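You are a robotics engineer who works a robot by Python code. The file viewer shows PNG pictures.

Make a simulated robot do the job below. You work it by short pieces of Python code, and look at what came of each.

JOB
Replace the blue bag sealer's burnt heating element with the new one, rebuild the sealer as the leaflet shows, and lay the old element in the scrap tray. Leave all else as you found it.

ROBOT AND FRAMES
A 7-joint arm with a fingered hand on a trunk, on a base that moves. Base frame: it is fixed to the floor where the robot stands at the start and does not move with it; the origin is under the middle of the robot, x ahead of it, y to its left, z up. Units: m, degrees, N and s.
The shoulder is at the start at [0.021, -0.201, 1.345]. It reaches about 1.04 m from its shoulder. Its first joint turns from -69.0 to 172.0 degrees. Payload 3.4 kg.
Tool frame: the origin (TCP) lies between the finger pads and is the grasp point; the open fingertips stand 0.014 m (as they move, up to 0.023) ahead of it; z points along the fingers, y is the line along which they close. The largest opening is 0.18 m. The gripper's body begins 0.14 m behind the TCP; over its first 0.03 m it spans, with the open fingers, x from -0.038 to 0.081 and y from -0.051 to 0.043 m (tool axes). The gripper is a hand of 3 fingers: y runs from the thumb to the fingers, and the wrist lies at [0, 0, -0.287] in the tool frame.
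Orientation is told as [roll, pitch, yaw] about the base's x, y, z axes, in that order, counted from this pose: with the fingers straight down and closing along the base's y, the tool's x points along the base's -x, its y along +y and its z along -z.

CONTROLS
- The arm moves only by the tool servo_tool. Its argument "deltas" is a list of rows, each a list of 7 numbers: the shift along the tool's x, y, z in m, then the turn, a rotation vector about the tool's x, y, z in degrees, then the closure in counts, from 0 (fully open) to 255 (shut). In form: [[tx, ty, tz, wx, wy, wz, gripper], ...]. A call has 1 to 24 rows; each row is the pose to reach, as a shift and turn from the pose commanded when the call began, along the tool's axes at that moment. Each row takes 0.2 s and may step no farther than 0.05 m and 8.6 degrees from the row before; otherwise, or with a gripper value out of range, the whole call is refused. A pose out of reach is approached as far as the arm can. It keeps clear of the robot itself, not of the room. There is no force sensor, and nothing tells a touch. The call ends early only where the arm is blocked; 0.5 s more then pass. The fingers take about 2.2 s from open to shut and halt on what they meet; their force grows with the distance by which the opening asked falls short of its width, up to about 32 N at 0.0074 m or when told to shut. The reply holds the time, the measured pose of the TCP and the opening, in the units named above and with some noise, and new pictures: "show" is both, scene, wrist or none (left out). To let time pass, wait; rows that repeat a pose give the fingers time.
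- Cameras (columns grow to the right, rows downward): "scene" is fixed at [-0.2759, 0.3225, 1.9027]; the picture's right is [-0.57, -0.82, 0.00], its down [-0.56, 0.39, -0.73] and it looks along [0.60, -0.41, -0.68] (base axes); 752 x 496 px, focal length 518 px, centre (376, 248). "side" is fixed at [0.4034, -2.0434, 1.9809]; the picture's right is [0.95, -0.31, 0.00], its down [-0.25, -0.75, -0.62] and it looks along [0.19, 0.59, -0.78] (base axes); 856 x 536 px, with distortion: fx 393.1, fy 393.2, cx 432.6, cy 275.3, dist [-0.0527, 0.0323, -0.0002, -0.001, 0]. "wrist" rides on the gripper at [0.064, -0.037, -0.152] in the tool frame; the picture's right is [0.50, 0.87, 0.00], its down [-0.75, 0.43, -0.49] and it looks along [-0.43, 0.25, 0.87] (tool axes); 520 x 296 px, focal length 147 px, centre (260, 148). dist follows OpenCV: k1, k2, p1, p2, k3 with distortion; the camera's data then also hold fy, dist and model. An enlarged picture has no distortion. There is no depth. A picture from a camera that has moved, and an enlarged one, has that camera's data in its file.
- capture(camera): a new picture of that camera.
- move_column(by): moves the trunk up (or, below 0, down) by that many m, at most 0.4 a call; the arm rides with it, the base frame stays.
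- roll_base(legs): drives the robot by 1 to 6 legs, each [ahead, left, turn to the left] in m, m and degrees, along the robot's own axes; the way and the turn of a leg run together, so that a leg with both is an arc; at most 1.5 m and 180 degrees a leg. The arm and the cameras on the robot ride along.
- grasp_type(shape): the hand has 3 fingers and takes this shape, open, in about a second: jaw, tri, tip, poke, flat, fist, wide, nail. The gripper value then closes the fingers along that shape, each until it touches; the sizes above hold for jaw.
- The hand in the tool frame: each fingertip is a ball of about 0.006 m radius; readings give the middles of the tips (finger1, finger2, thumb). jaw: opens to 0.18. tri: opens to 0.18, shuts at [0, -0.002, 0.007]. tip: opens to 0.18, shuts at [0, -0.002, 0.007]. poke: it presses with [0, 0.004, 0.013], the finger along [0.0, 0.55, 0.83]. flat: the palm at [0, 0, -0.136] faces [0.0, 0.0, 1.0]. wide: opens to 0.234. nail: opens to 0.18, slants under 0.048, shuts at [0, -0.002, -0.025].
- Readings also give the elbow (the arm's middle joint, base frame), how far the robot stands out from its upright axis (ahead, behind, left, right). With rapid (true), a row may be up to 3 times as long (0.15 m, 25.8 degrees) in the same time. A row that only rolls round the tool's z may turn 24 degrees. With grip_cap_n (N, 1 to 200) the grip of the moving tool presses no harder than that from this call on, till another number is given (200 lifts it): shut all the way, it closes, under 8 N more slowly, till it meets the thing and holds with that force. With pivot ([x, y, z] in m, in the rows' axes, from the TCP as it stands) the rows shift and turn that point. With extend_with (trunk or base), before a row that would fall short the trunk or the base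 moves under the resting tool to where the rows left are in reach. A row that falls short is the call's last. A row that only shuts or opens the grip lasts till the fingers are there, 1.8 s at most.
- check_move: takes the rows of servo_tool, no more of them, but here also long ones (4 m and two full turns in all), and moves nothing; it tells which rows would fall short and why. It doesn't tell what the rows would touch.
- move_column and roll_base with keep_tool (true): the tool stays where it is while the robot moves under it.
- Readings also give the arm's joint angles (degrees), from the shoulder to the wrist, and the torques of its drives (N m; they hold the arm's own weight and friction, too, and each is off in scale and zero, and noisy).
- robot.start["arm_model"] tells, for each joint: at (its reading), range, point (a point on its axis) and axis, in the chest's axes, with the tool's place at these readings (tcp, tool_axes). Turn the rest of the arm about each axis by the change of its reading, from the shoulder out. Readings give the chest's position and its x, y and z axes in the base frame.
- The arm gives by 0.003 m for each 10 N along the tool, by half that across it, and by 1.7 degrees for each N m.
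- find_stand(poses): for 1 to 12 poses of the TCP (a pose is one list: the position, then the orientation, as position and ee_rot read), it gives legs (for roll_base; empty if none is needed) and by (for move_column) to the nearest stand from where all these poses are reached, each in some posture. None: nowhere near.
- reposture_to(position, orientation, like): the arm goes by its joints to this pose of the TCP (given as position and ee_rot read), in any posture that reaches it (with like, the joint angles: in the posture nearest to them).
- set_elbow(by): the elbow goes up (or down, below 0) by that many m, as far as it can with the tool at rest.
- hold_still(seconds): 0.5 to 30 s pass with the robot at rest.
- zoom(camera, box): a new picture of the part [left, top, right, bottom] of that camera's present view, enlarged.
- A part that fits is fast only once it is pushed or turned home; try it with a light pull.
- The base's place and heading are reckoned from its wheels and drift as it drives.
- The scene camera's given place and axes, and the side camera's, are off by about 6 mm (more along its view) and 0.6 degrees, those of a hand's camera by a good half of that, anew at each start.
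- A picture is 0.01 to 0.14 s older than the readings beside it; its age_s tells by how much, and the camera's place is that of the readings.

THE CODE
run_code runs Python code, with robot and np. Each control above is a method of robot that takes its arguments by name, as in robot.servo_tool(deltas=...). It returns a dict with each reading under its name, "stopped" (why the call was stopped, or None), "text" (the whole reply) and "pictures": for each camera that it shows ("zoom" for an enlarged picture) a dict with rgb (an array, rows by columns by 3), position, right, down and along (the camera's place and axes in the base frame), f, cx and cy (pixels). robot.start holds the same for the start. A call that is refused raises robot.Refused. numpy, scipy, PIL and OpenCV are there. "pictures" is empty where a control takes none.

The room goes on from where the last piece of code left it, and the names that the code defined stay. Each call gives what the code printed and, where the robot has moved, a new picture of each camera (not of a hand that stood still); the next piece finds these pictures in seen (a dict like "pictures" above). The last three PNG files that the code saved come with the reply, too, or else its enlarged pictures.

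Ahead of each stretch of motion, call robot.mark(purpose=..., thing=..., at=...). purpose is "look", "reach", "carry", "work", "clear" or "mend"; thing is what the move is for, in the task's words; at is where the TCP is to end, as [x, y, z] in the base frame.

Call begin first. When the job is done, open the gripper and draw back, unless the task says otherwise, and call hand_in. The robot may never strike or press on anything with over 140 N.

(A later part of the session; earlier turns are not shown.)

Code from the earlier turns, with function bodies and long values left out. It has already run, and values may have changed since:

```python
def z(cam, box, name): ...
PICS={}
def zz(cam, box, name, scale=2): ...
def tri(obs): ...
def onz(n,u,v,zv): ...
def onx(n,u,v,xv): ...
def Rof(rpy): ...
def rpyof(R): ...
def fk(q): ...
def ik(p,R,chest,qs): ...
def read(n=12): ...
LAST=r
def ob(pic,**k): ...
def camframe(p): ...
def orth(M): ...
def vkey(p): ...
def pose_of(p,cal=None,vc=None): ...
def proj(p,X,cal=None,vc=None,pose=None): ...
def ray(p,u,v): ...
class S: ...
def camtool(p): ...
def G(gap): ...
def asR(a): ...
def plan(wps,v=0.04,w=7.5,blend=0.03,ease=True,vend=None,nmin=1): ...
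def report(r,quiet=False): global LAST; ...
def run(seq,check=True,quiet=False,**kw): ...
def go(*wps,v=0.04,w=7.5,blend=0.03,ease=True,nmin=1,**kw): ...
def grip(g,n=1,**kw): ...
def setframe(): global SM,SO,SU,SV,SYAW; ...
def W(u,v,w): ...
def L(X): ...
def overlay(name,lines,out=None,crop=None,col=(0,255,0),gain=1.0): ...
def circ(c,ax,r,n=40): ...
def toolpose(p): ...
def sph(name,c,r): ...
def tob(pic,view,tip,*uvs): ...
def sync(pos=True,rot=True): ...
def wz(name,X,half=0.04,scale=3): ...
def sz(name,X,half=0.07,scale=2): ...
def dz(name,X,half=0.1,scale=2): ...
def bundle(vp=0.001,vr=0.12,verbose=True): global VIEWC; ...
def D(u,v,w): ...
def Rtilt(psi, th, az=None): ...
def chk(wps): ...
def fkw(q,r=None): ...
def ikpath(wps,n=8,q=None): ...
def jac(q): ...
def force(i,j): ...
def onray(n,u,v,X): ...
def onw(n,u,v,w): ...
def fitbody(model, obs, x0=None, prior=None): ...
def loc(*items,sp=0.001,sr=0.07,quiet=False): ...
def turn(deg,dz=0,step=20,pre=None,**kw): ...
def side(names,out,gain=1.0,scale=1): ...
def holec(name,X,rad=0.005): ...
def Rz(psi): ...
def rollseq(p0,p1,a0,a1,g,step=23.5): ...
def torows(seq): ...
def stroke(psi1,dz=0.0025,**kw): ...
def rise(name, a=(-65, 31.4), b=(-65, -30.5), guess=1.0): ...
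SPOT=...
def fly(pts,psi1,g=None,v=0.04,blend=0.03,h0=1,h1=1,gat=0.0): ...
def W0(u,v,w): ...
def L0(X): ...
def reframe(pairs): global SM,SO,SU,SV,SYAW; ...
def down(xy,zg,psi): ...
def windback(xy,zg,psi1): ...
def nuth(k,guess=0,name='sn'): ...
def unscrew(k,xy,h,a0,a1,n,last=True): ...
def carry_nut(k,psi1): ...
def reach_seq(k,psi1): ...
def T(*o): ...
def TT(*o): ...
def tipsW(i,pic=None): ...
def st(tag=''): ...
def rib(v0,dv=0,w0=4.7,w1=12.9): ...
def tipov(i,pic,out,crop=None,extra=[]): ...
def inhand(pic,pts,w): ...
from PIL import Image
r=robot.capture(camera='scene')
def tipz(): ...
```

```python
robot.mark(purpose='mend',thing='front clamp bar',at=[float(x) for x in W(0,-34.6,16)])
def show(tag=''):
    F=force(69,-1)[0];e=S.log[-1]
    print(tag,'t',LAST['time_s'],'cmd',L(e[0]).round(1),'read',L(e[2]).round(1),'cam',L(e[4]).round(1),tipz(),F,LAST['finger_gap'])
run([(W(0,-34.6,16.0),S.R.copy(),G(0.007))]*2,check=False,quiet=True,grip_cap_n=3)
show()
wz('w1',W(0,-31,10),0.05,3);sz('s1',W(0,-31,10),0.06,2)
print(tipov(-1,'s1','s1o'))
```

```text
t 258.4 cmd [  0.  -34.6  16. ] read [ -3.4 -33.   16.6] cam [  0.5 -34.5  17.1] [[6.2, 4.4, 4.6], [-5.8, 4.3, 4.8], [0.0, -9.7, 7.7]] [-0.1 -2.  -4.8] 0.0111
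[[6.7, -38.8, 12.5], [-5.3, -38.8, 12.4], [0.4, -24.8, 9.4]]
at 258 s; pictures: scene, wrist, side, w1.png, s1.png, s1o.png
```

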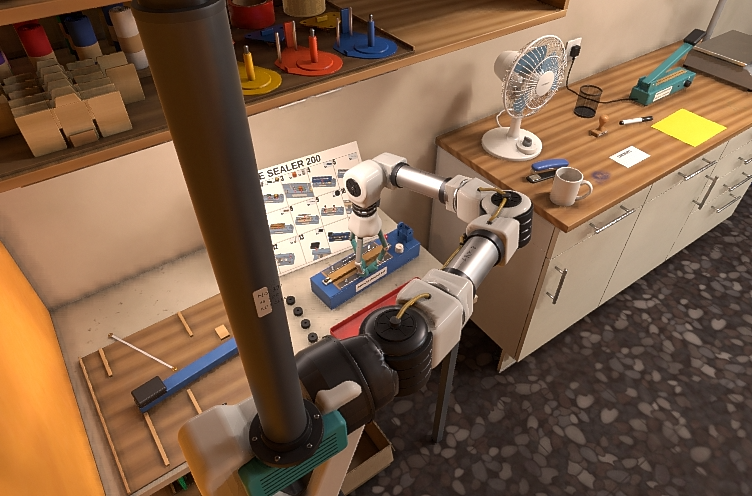

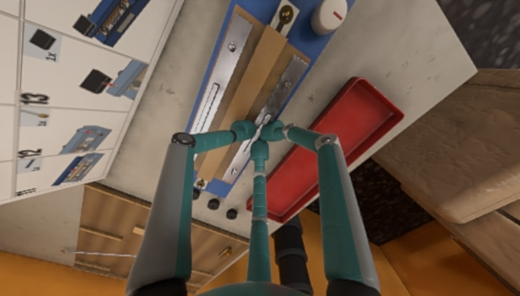

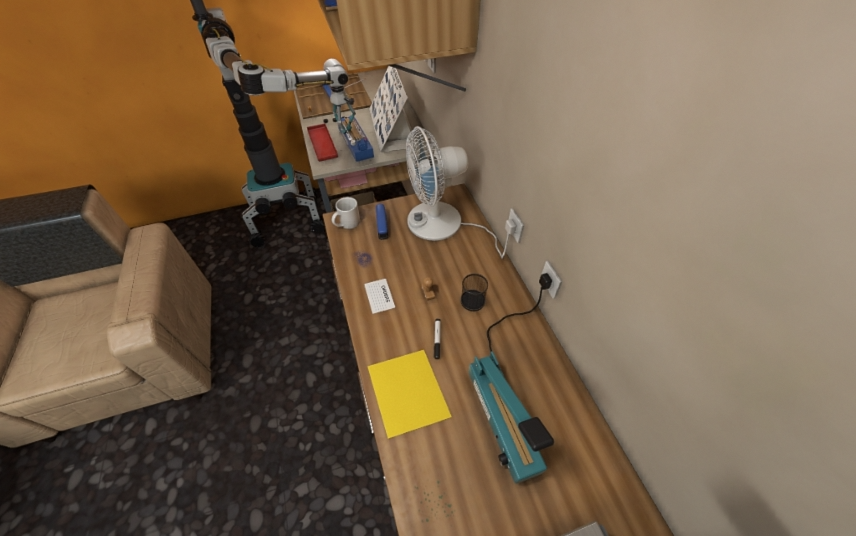

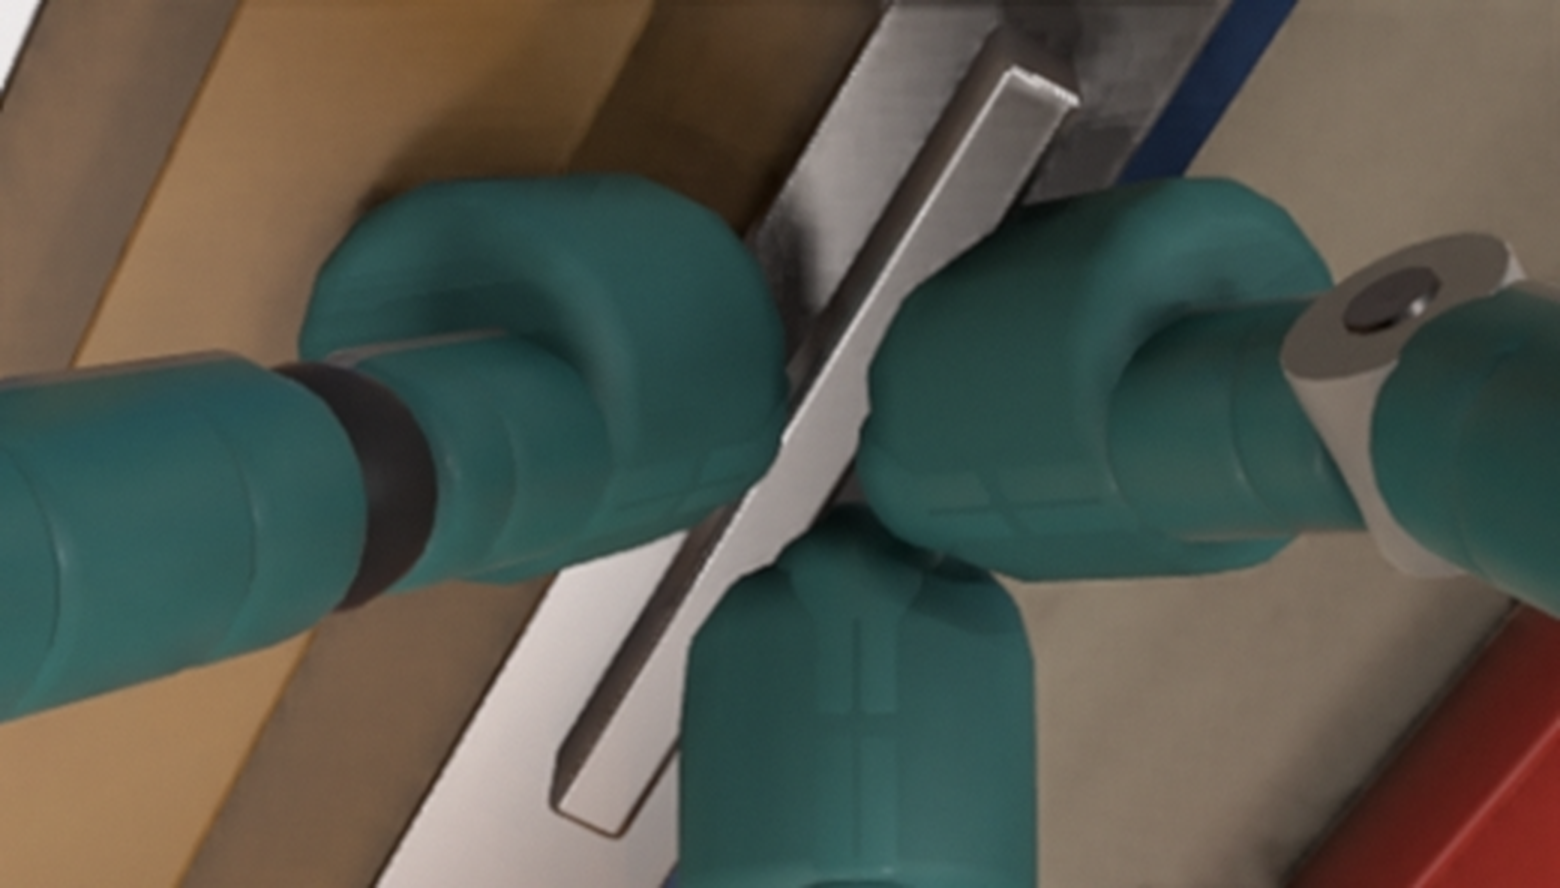

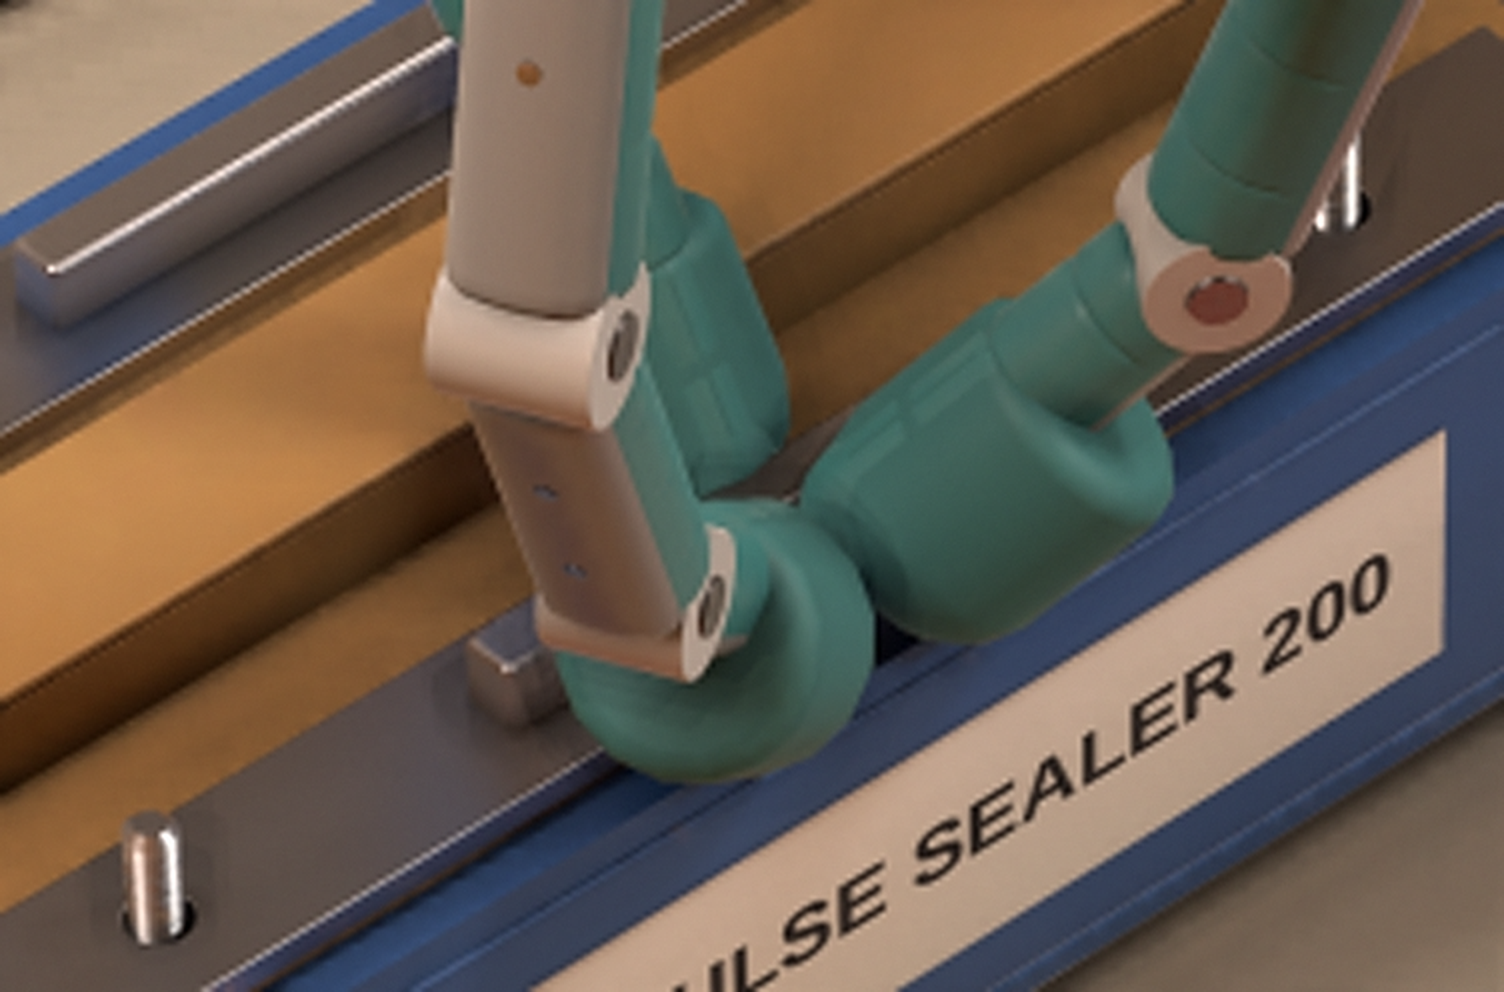

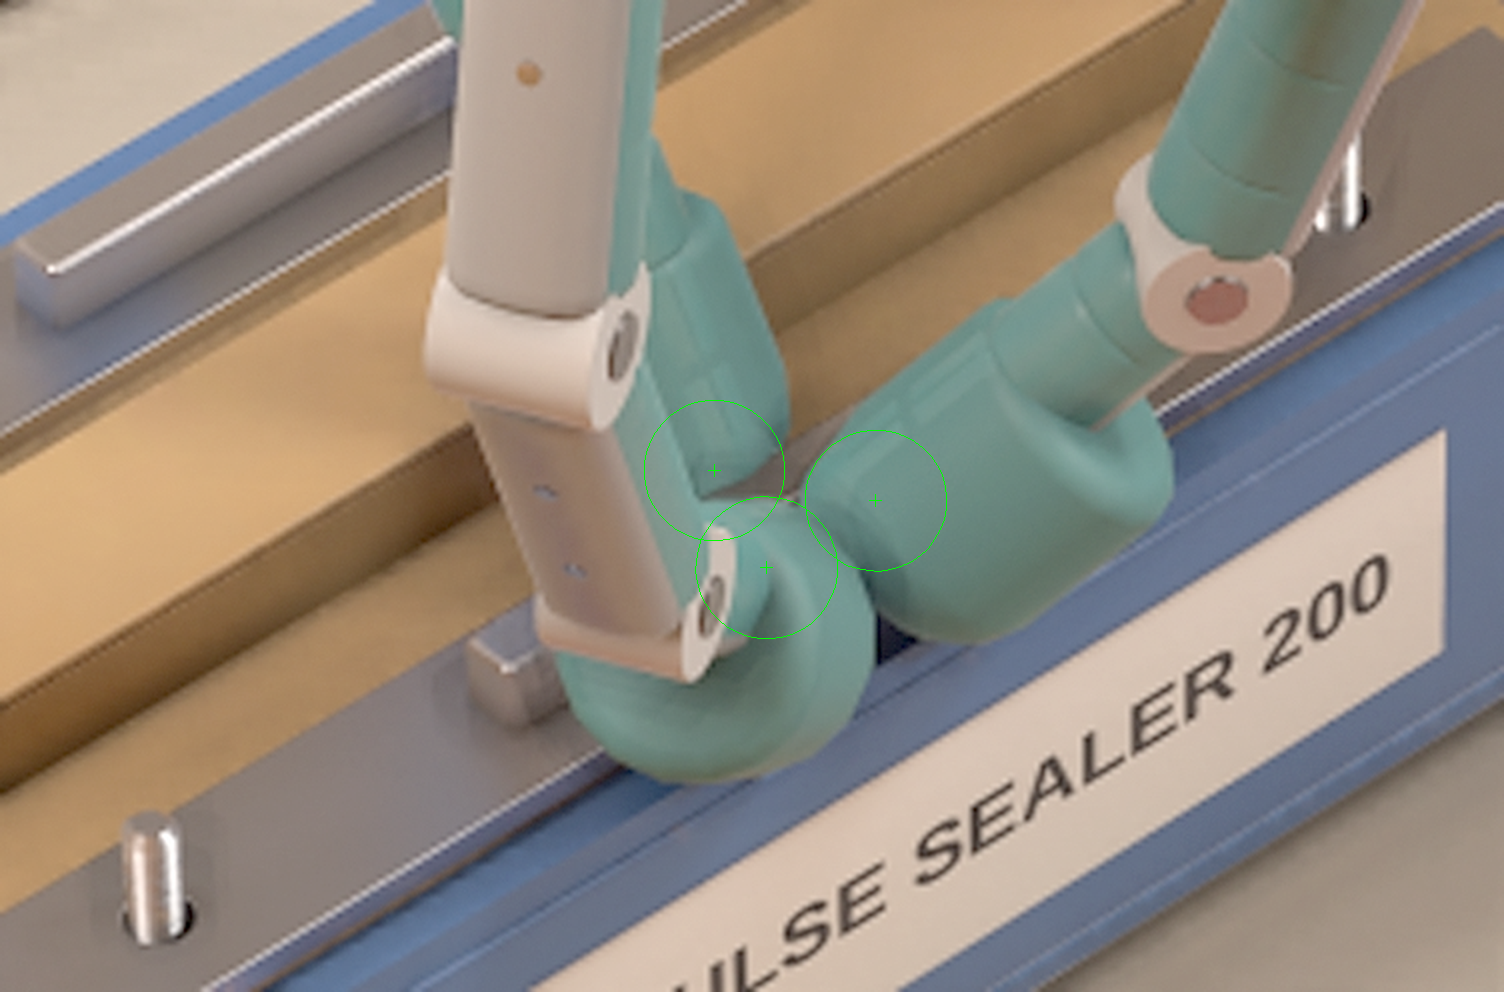

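```python
robot.mark(purpose='carry',thing='front clamp bar',at=[float(x) for x in W(0,-34.6,24)])
run([(W(0,-34.6,w),S.R.copy(),S.g) for w in (18.5,21,24)],check=False,quiet=True)
show()
wz('w1',W(0,-31,14),0.05,3);sz('s1',W(0,-31,10),0.09,2)
print(tipov(-1,'s1','s1o'))
```

```text
t 259.6 cmd [  0.  -34.6  24. ] read [ -1.6 -33.4  23.9] cam [  1.  -34.3  23. ] [[5.9, 2.4, 4.4], [-6.1, 3.0, 4.7], [0.0, -6.5, 6.9]] [-0.2 -0.2 -2.9] 0.009
[[6.8, -36.4, 18.7], [-5.2, -37.1, 18.5], [0.9, -27.6, 16.2]]
at 260 s; pictures: scene, wrist, side, w1.png, s1.png, s1o.png
```

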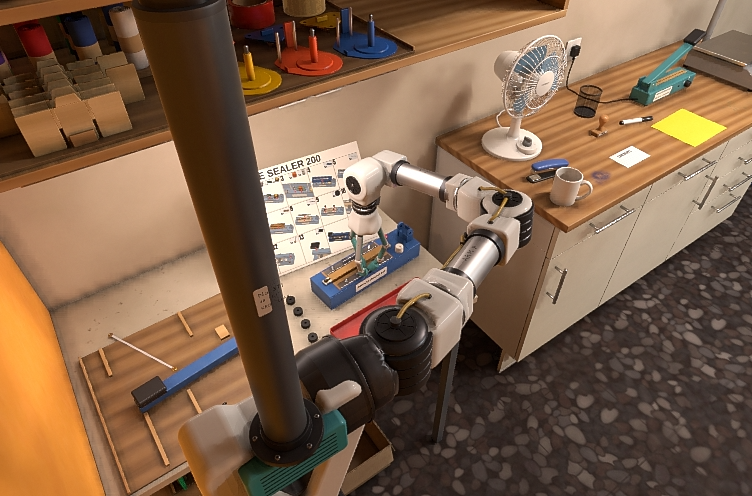

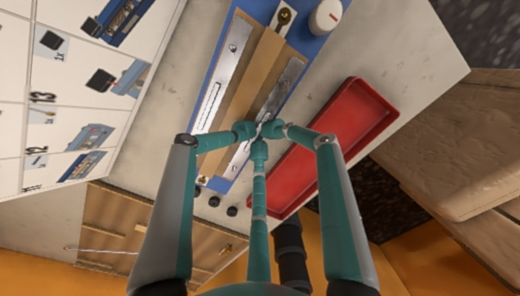

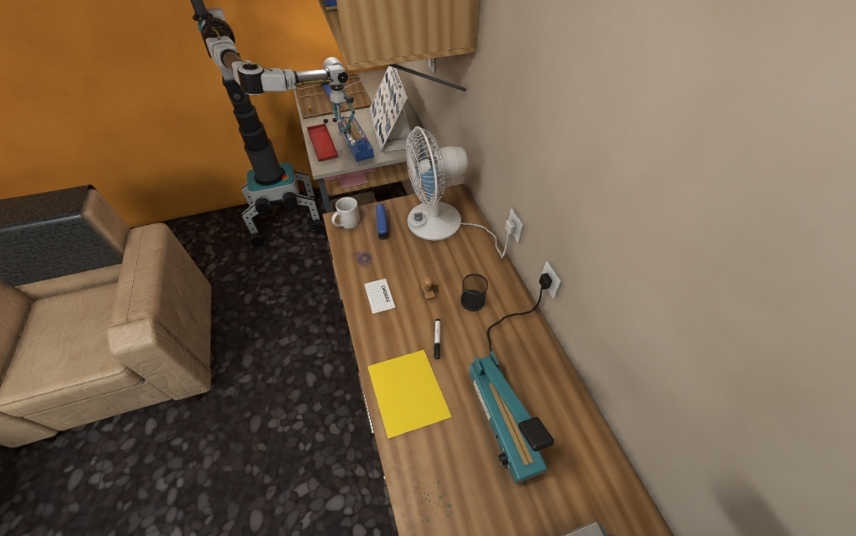

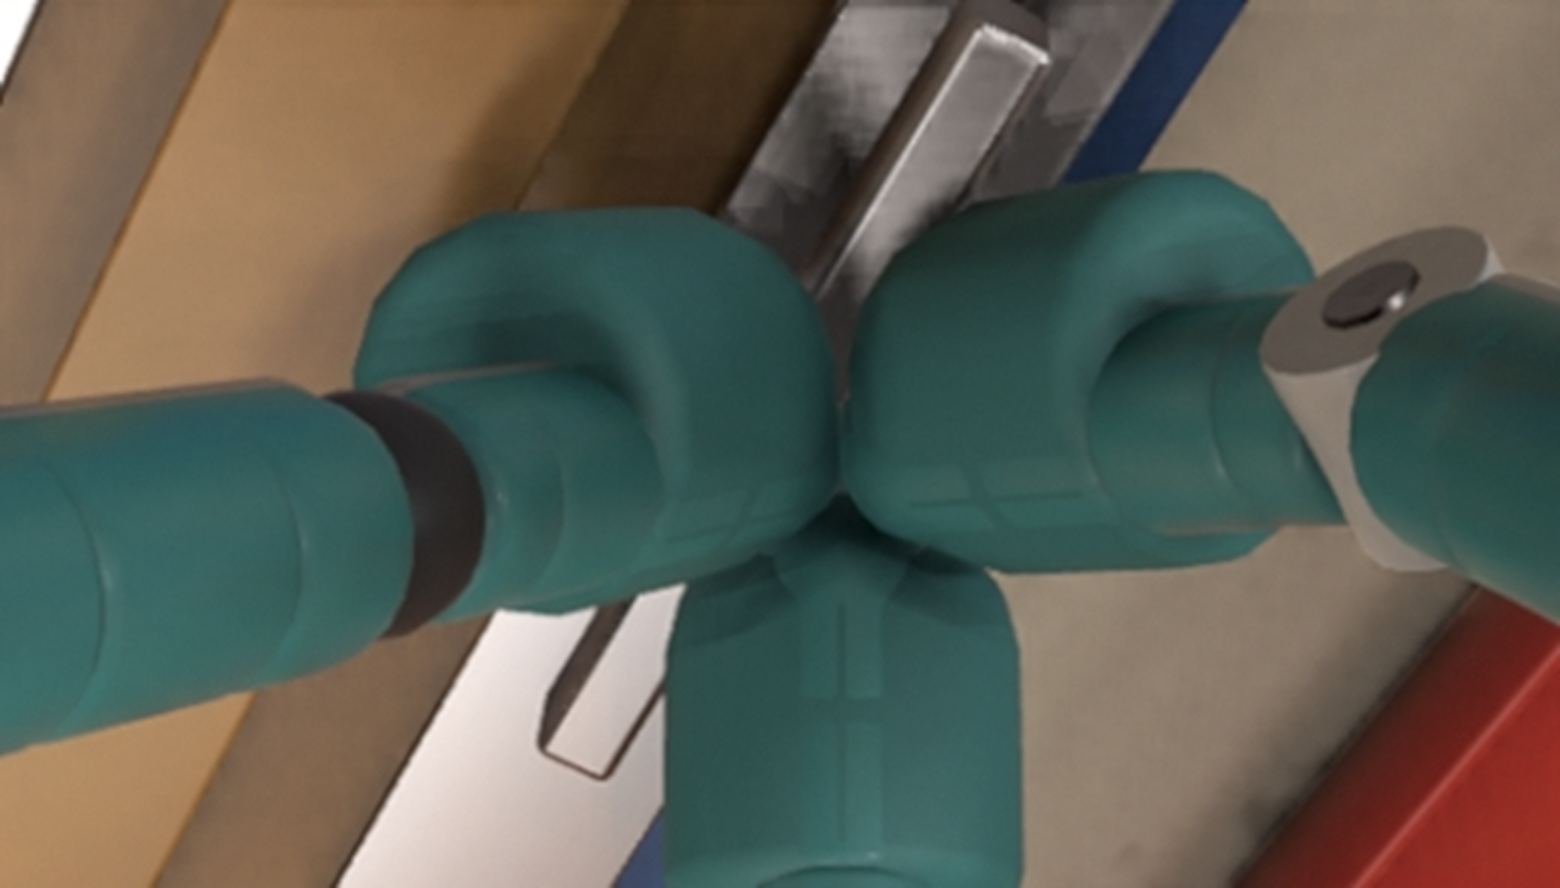

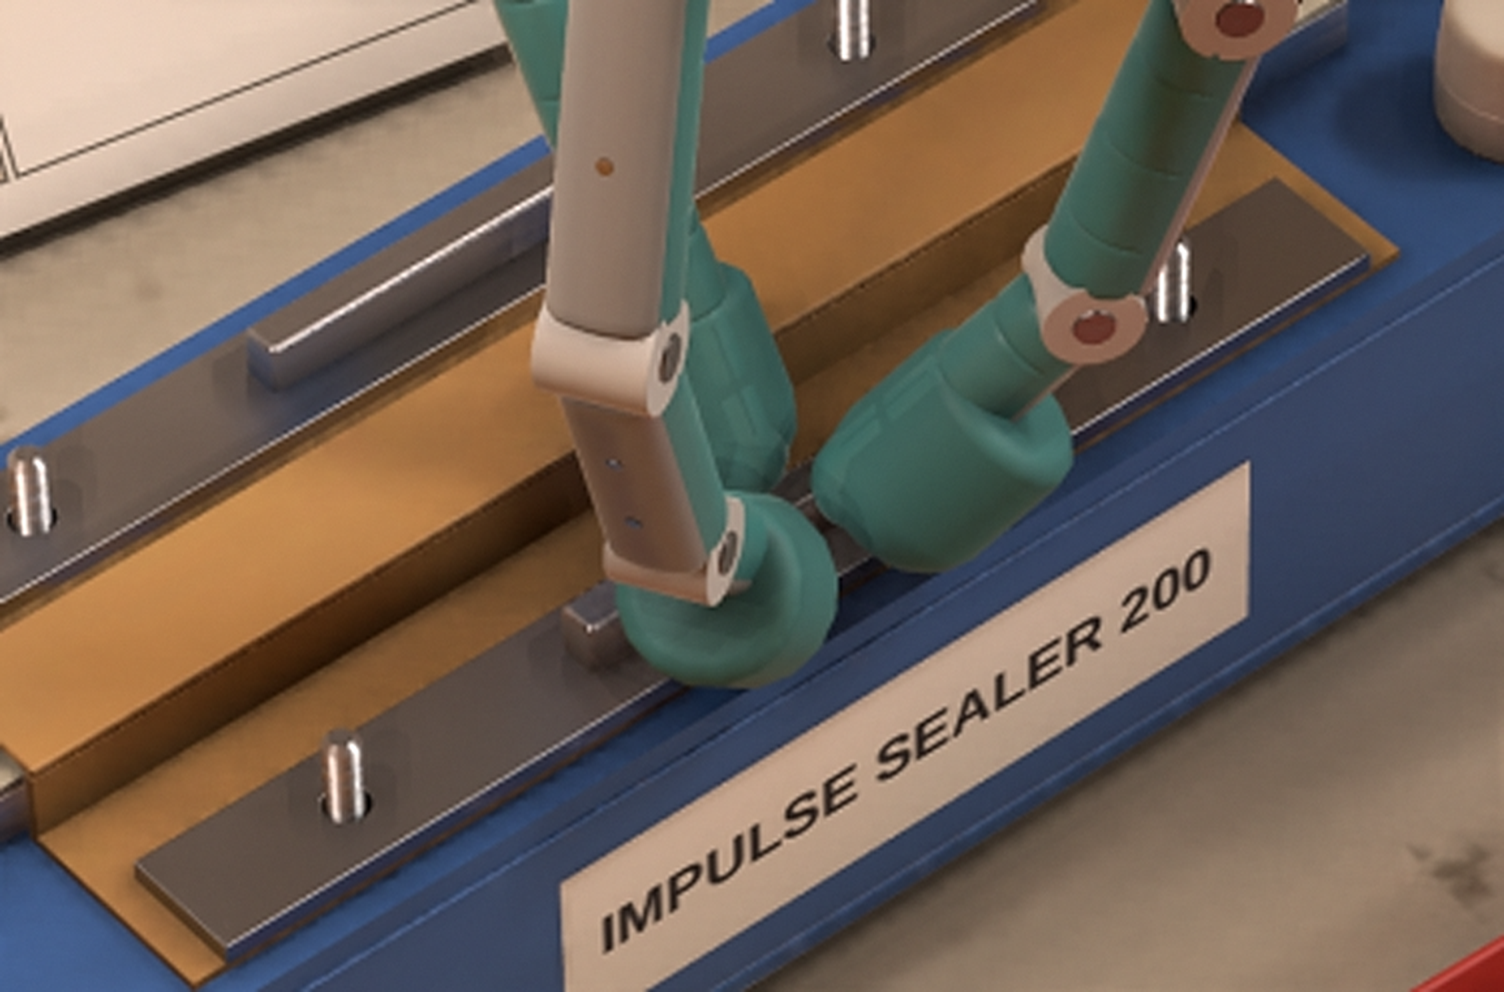

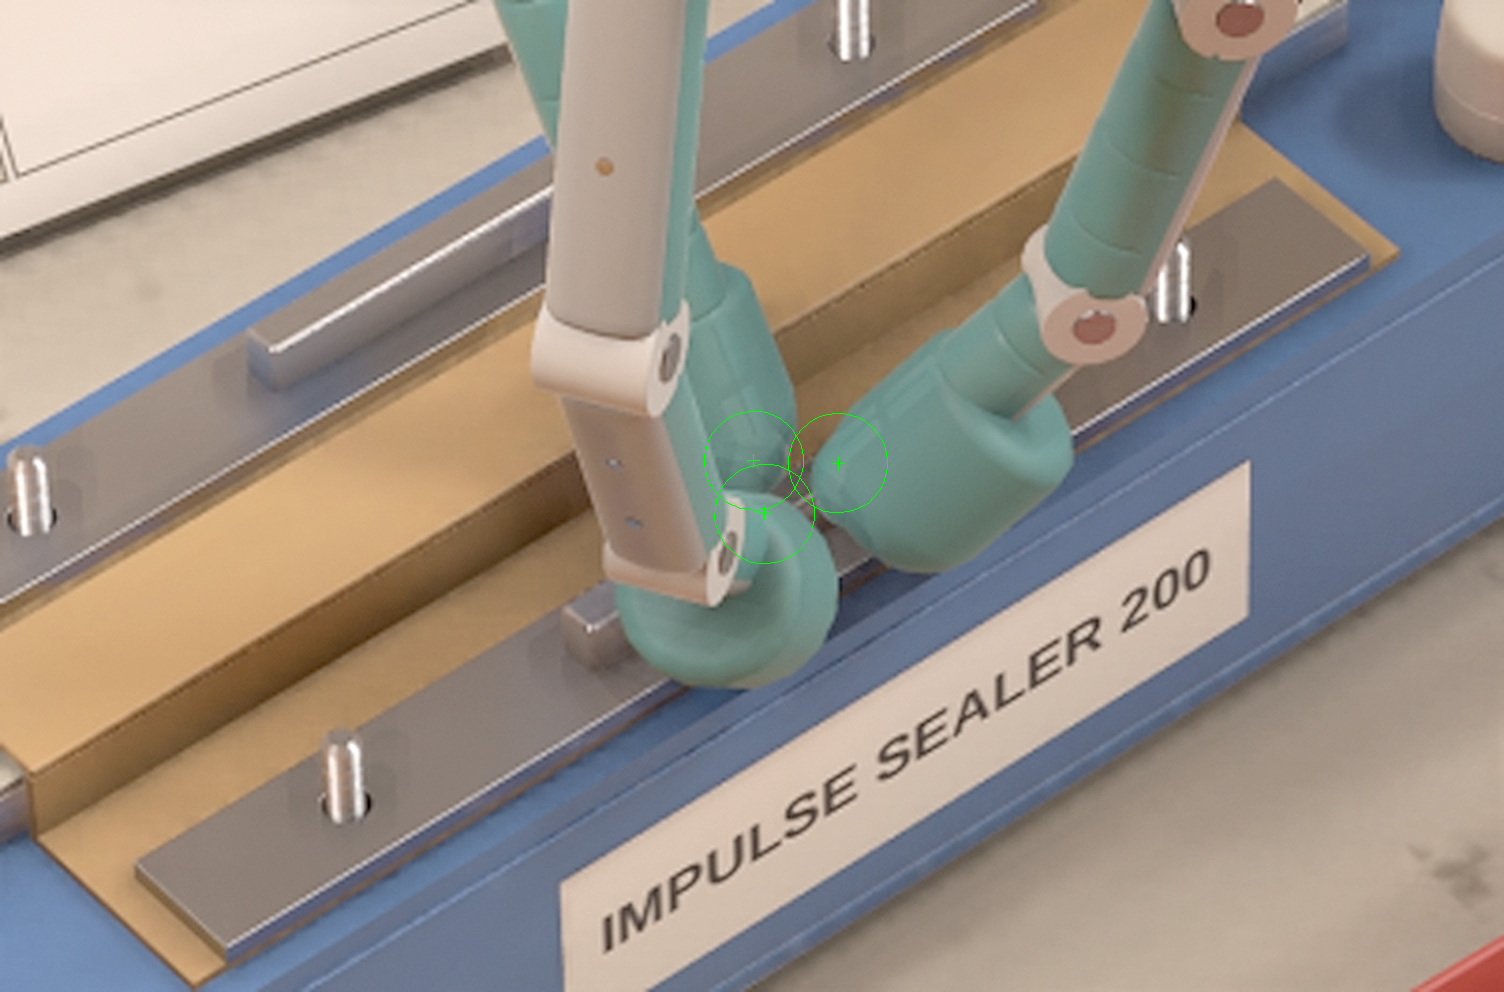

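```python
r=robot.capture(camera='wrist');print({k:v for k,v in r.items() if k not in('pictures','text')});print(r['text'][:600])
print(len(S.log),L(S.p).round(1),S.g,S.psi)
for i in range(0,11):
    e=S.log[i];t=np.array(e[8])*1000
    print(i,'cmd',L(e[0]).round(1),'rpy',rpyof(e[1]).round(0),'tips',t.round(1).tolist(),'r',np.hypot(t[:,0],t[:,1]).round(1))
wz('w1',W(0,-31,14),0.05,3);sz('s1',W(0,-31,10),0.06,2)
import os;print(sorted(os.listdir('.'))[-80:])
```

```text
{'stopped': None, 'taken': ''}
taken
94 [  0.  -34.6  24. ] 245 95.63036100825157
0 cmd [176.4 -36.3  79.2] rpy [ 0.  0. 36.] tips [[20.2, 11.9, 6.6], [-20.7, 12.4, 6.9], [0.2, -24.1, 6.8]] r [23.4 24.1 24.1]
1 cmd [175.4 -35.2  39.6] rpy [ 0.  0. 35.] tips [[17.1, 8.7, 6.9], [-16.2, 11.3, 7.1], [-0.3, -18.7, 7.4]] r [19.2 19.8 18.7]
2 cmd [174.3 -35.4  38.9] rpy [ 0.  0. 35.] tips [[3.0, -4.6, 1.2], [3.1, 4.5, 2.6], [-0.1, -10.1, 3.9]] r [ 5.5  5.5 10.1]
3 cmd [175.1 -53.   33.5] rpy [-86.   0.  96.] tips [[18.7, 10.9, 7.0], [-18.3, 11.1, 7.7], [0.2, -21.5, 7.1]] r [21.6 21.4 21.5]
4 cmd [175.2 -35.3  32.4] rpy [-86.   0.  96.] tips [[11.6, 5.4, 6.8], [-8.7, 4.9, 7.1], [-0.8, -12.4, 7.1]] r [12.8 10.  12.4]
5 cmd [175.2 -47.3  32.4] rpy [-86.   0.  96.] tips [[10.3, 5.7, 6.7], [-8.7, 4.9, 7.1], [0.7, -10.6, 6.4]] r [11.8 10.  10.6]
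6 cmd [175.  -95.3  32.4] rpy [-86.   0.  96.] tips [[9.8, 4.8, 7.1], [-8.7, 4.9, 7.1], [0.7, -10.6, 6.4]] r [10.9 10.  10.6]
7 cmd [-349.1 -146.5   -2.6] rpy [ -60.    0. -178.] tips [[10.5, 5.4, 6.9], [-8.9, 4.5, 6.8], [0.7, -10.6, 6.4]] r [11.8 10.  10.6]
8 cmd [-348.6 -146.8  -28.6] rpy [-60.   0. 180.] tips [[12.8, 4.6, 8.3], [-10.6, 3.1, 7.4], [0.4, -9.8, 5.6]] r [13.6 11.   9.8]
9 cmd [-318.5 -149.9    8.9] rpy [-60.   0. 180.] tips [[22.4, 12.6, 8.3], [-23.3, 12.7, 7.8], [0.0, -26.1, 6.8]] r [25.7 26.5 26.1]
10 cmd [ 0.4 -5.7 39.8] rpy [ 0.  0. 95.] tips [[34.0, 19.9, 7.4], [-35.2, 19.8, 8.0], [0.0, -40.6, 6.7]] r [39.4 40.4 40.6]
['s46b.png', 's47.png', 's48.png', 's49.png', 's4_o.png', 's5.png', 's51.png', 's52.png', 's54.png', 's6.png', 's7.png', 's8.png', 'sealer.png', 'sn.png', 'w1.png', 'w10.png', 'w11.png', 'w12.png', 'w12b.png', 'w13.png', 'w13_o.png', 'w14.png', 'w14_o.png', 'w15.png', 'w1a.png', 'w1b.png', 'w1c.png', 'w1o.png', 'w20a.png', 'w20b.png', 'w21.png', 'w22.png', 'w23.png', 'w2a.png', 'w2a_o.png', 'w2b.png', 'w2c.png', 'w2c_o.png', 'w3.png', 'w30.png', 'w31.png', 'w32.png', 'w33.png', 'w34.png', 'w35.png', 'w36.png', 'w37.png', 'w38.png', 'w39.png', 'w3_o.png', 'w3b.png', 'w4.png', 'w41.png', 'w42.png', 'w43.png', 'w44.png', 'w45.png', 'w47.png', 'w48.png', 'w49.png', 'w4_o.png', 'w5.png', 'w50.png', 'w51.png', 'w52.png', 'w53.png', 'w54.png', 'w55.png', 'w56.png', 'w57.png', 'w5_o.png', 'w5b.png', 'w5c.png', 'w6.png', 'w7.png', 'w8.png', 'w9.png', 'w9_o.png', 'w9b.png', 'w9c.png']
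at 260 s; pictures: w1.png, s1.png
```

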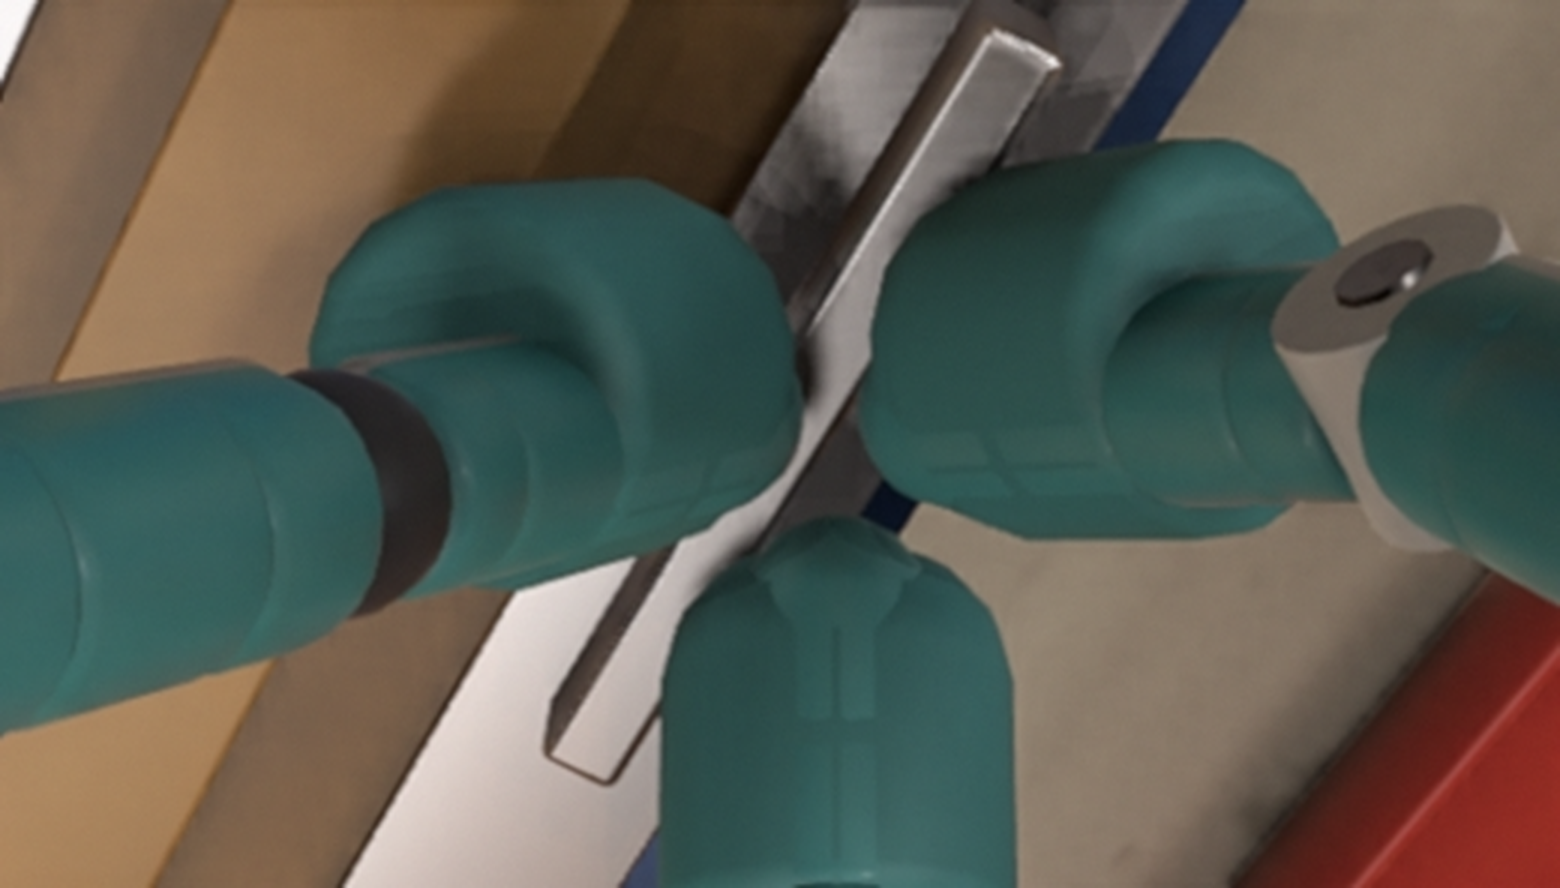

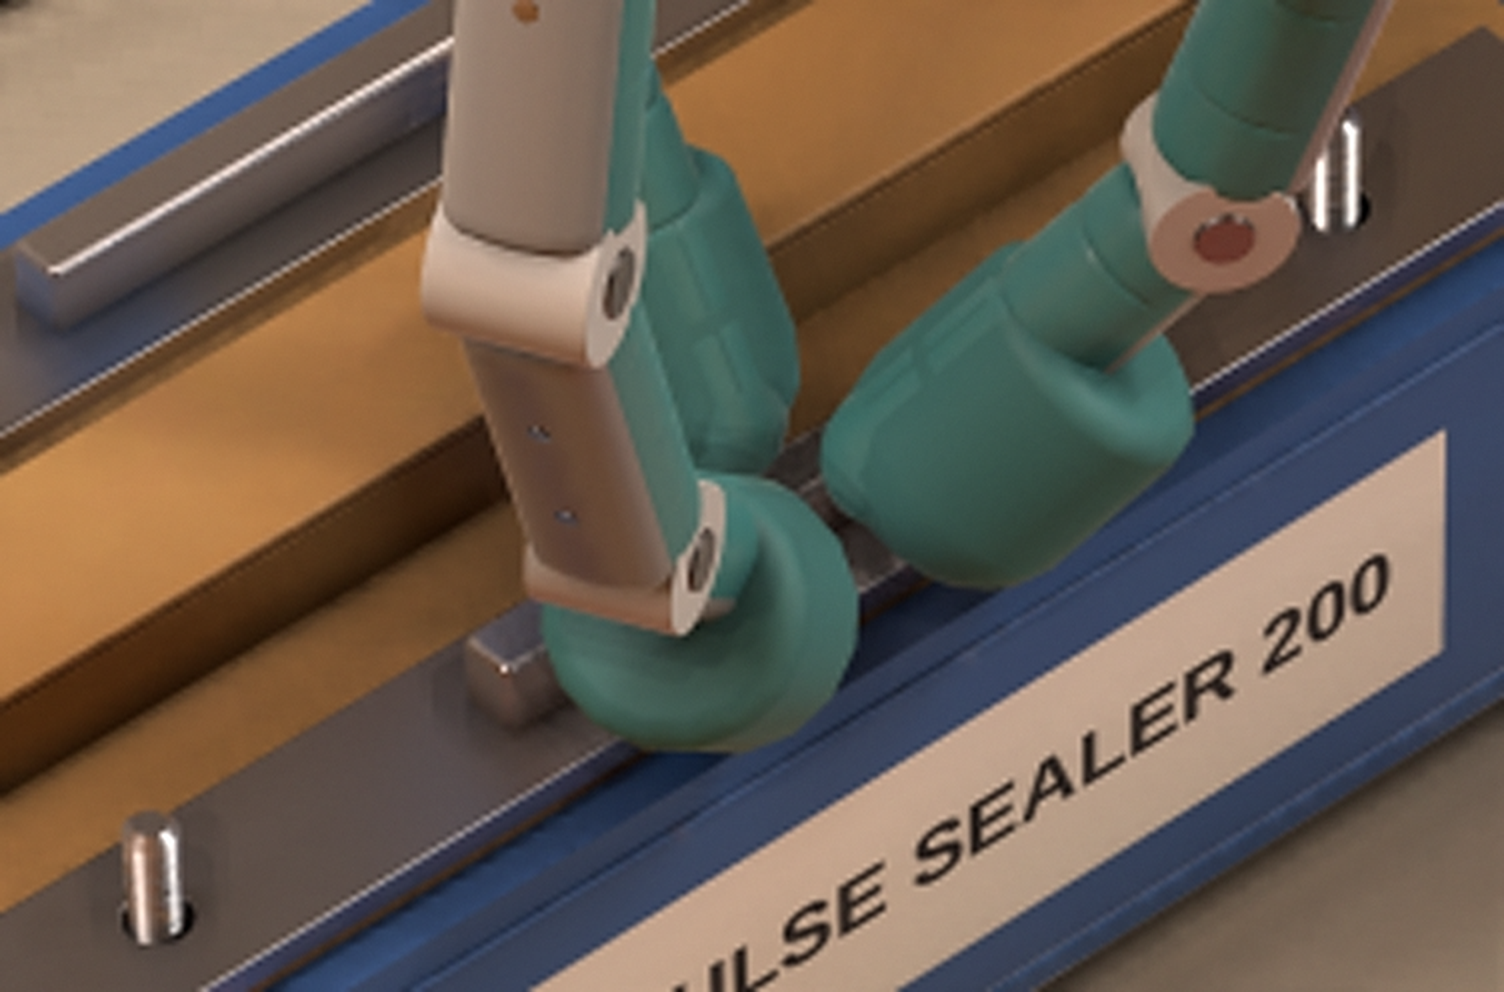

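```python
for k in ['w47','w48','w49','w50','w51','w52','w53','w54','w55','w56','w57']:
    print(k,L(toolpose(PICS[k])[0]).round(1))
ims=[Image.open(k+'.png').resize((752,int(752*Image.open(k+'.png').height/Image.open(k+'.png').width))) for k in ['s47','s48','s49','s51','s52','s54']]
M=Image.new('RGB',(752*3,496*2))
for i,im in enumerate(ims): M.paste(im,(752*(i%3),496*(i//3)))
M.save('m.png')
```

```text
w47 [  0.2 -35.   18.7]
w48 [ -1.1 -34.1  21.4]
w49 [  0.7 -33.9  49.8]
w50 [ -0.4 -35.9  18.3]
w51 [ -0.4 -35.1  19.2]
w52 [  0.1 -35.   23.5]
w53 [ -1.7 -33.6  17. ]
w54 [  0.4 -34.8  21.5]
w55 [  0.7 -33.8  18.1]
w56 [ -0.2 -34.6  21. ]
w57 [ -0.5 -33.5  19.8]
at 260 s; pictures: none, as the robot has not moved
```

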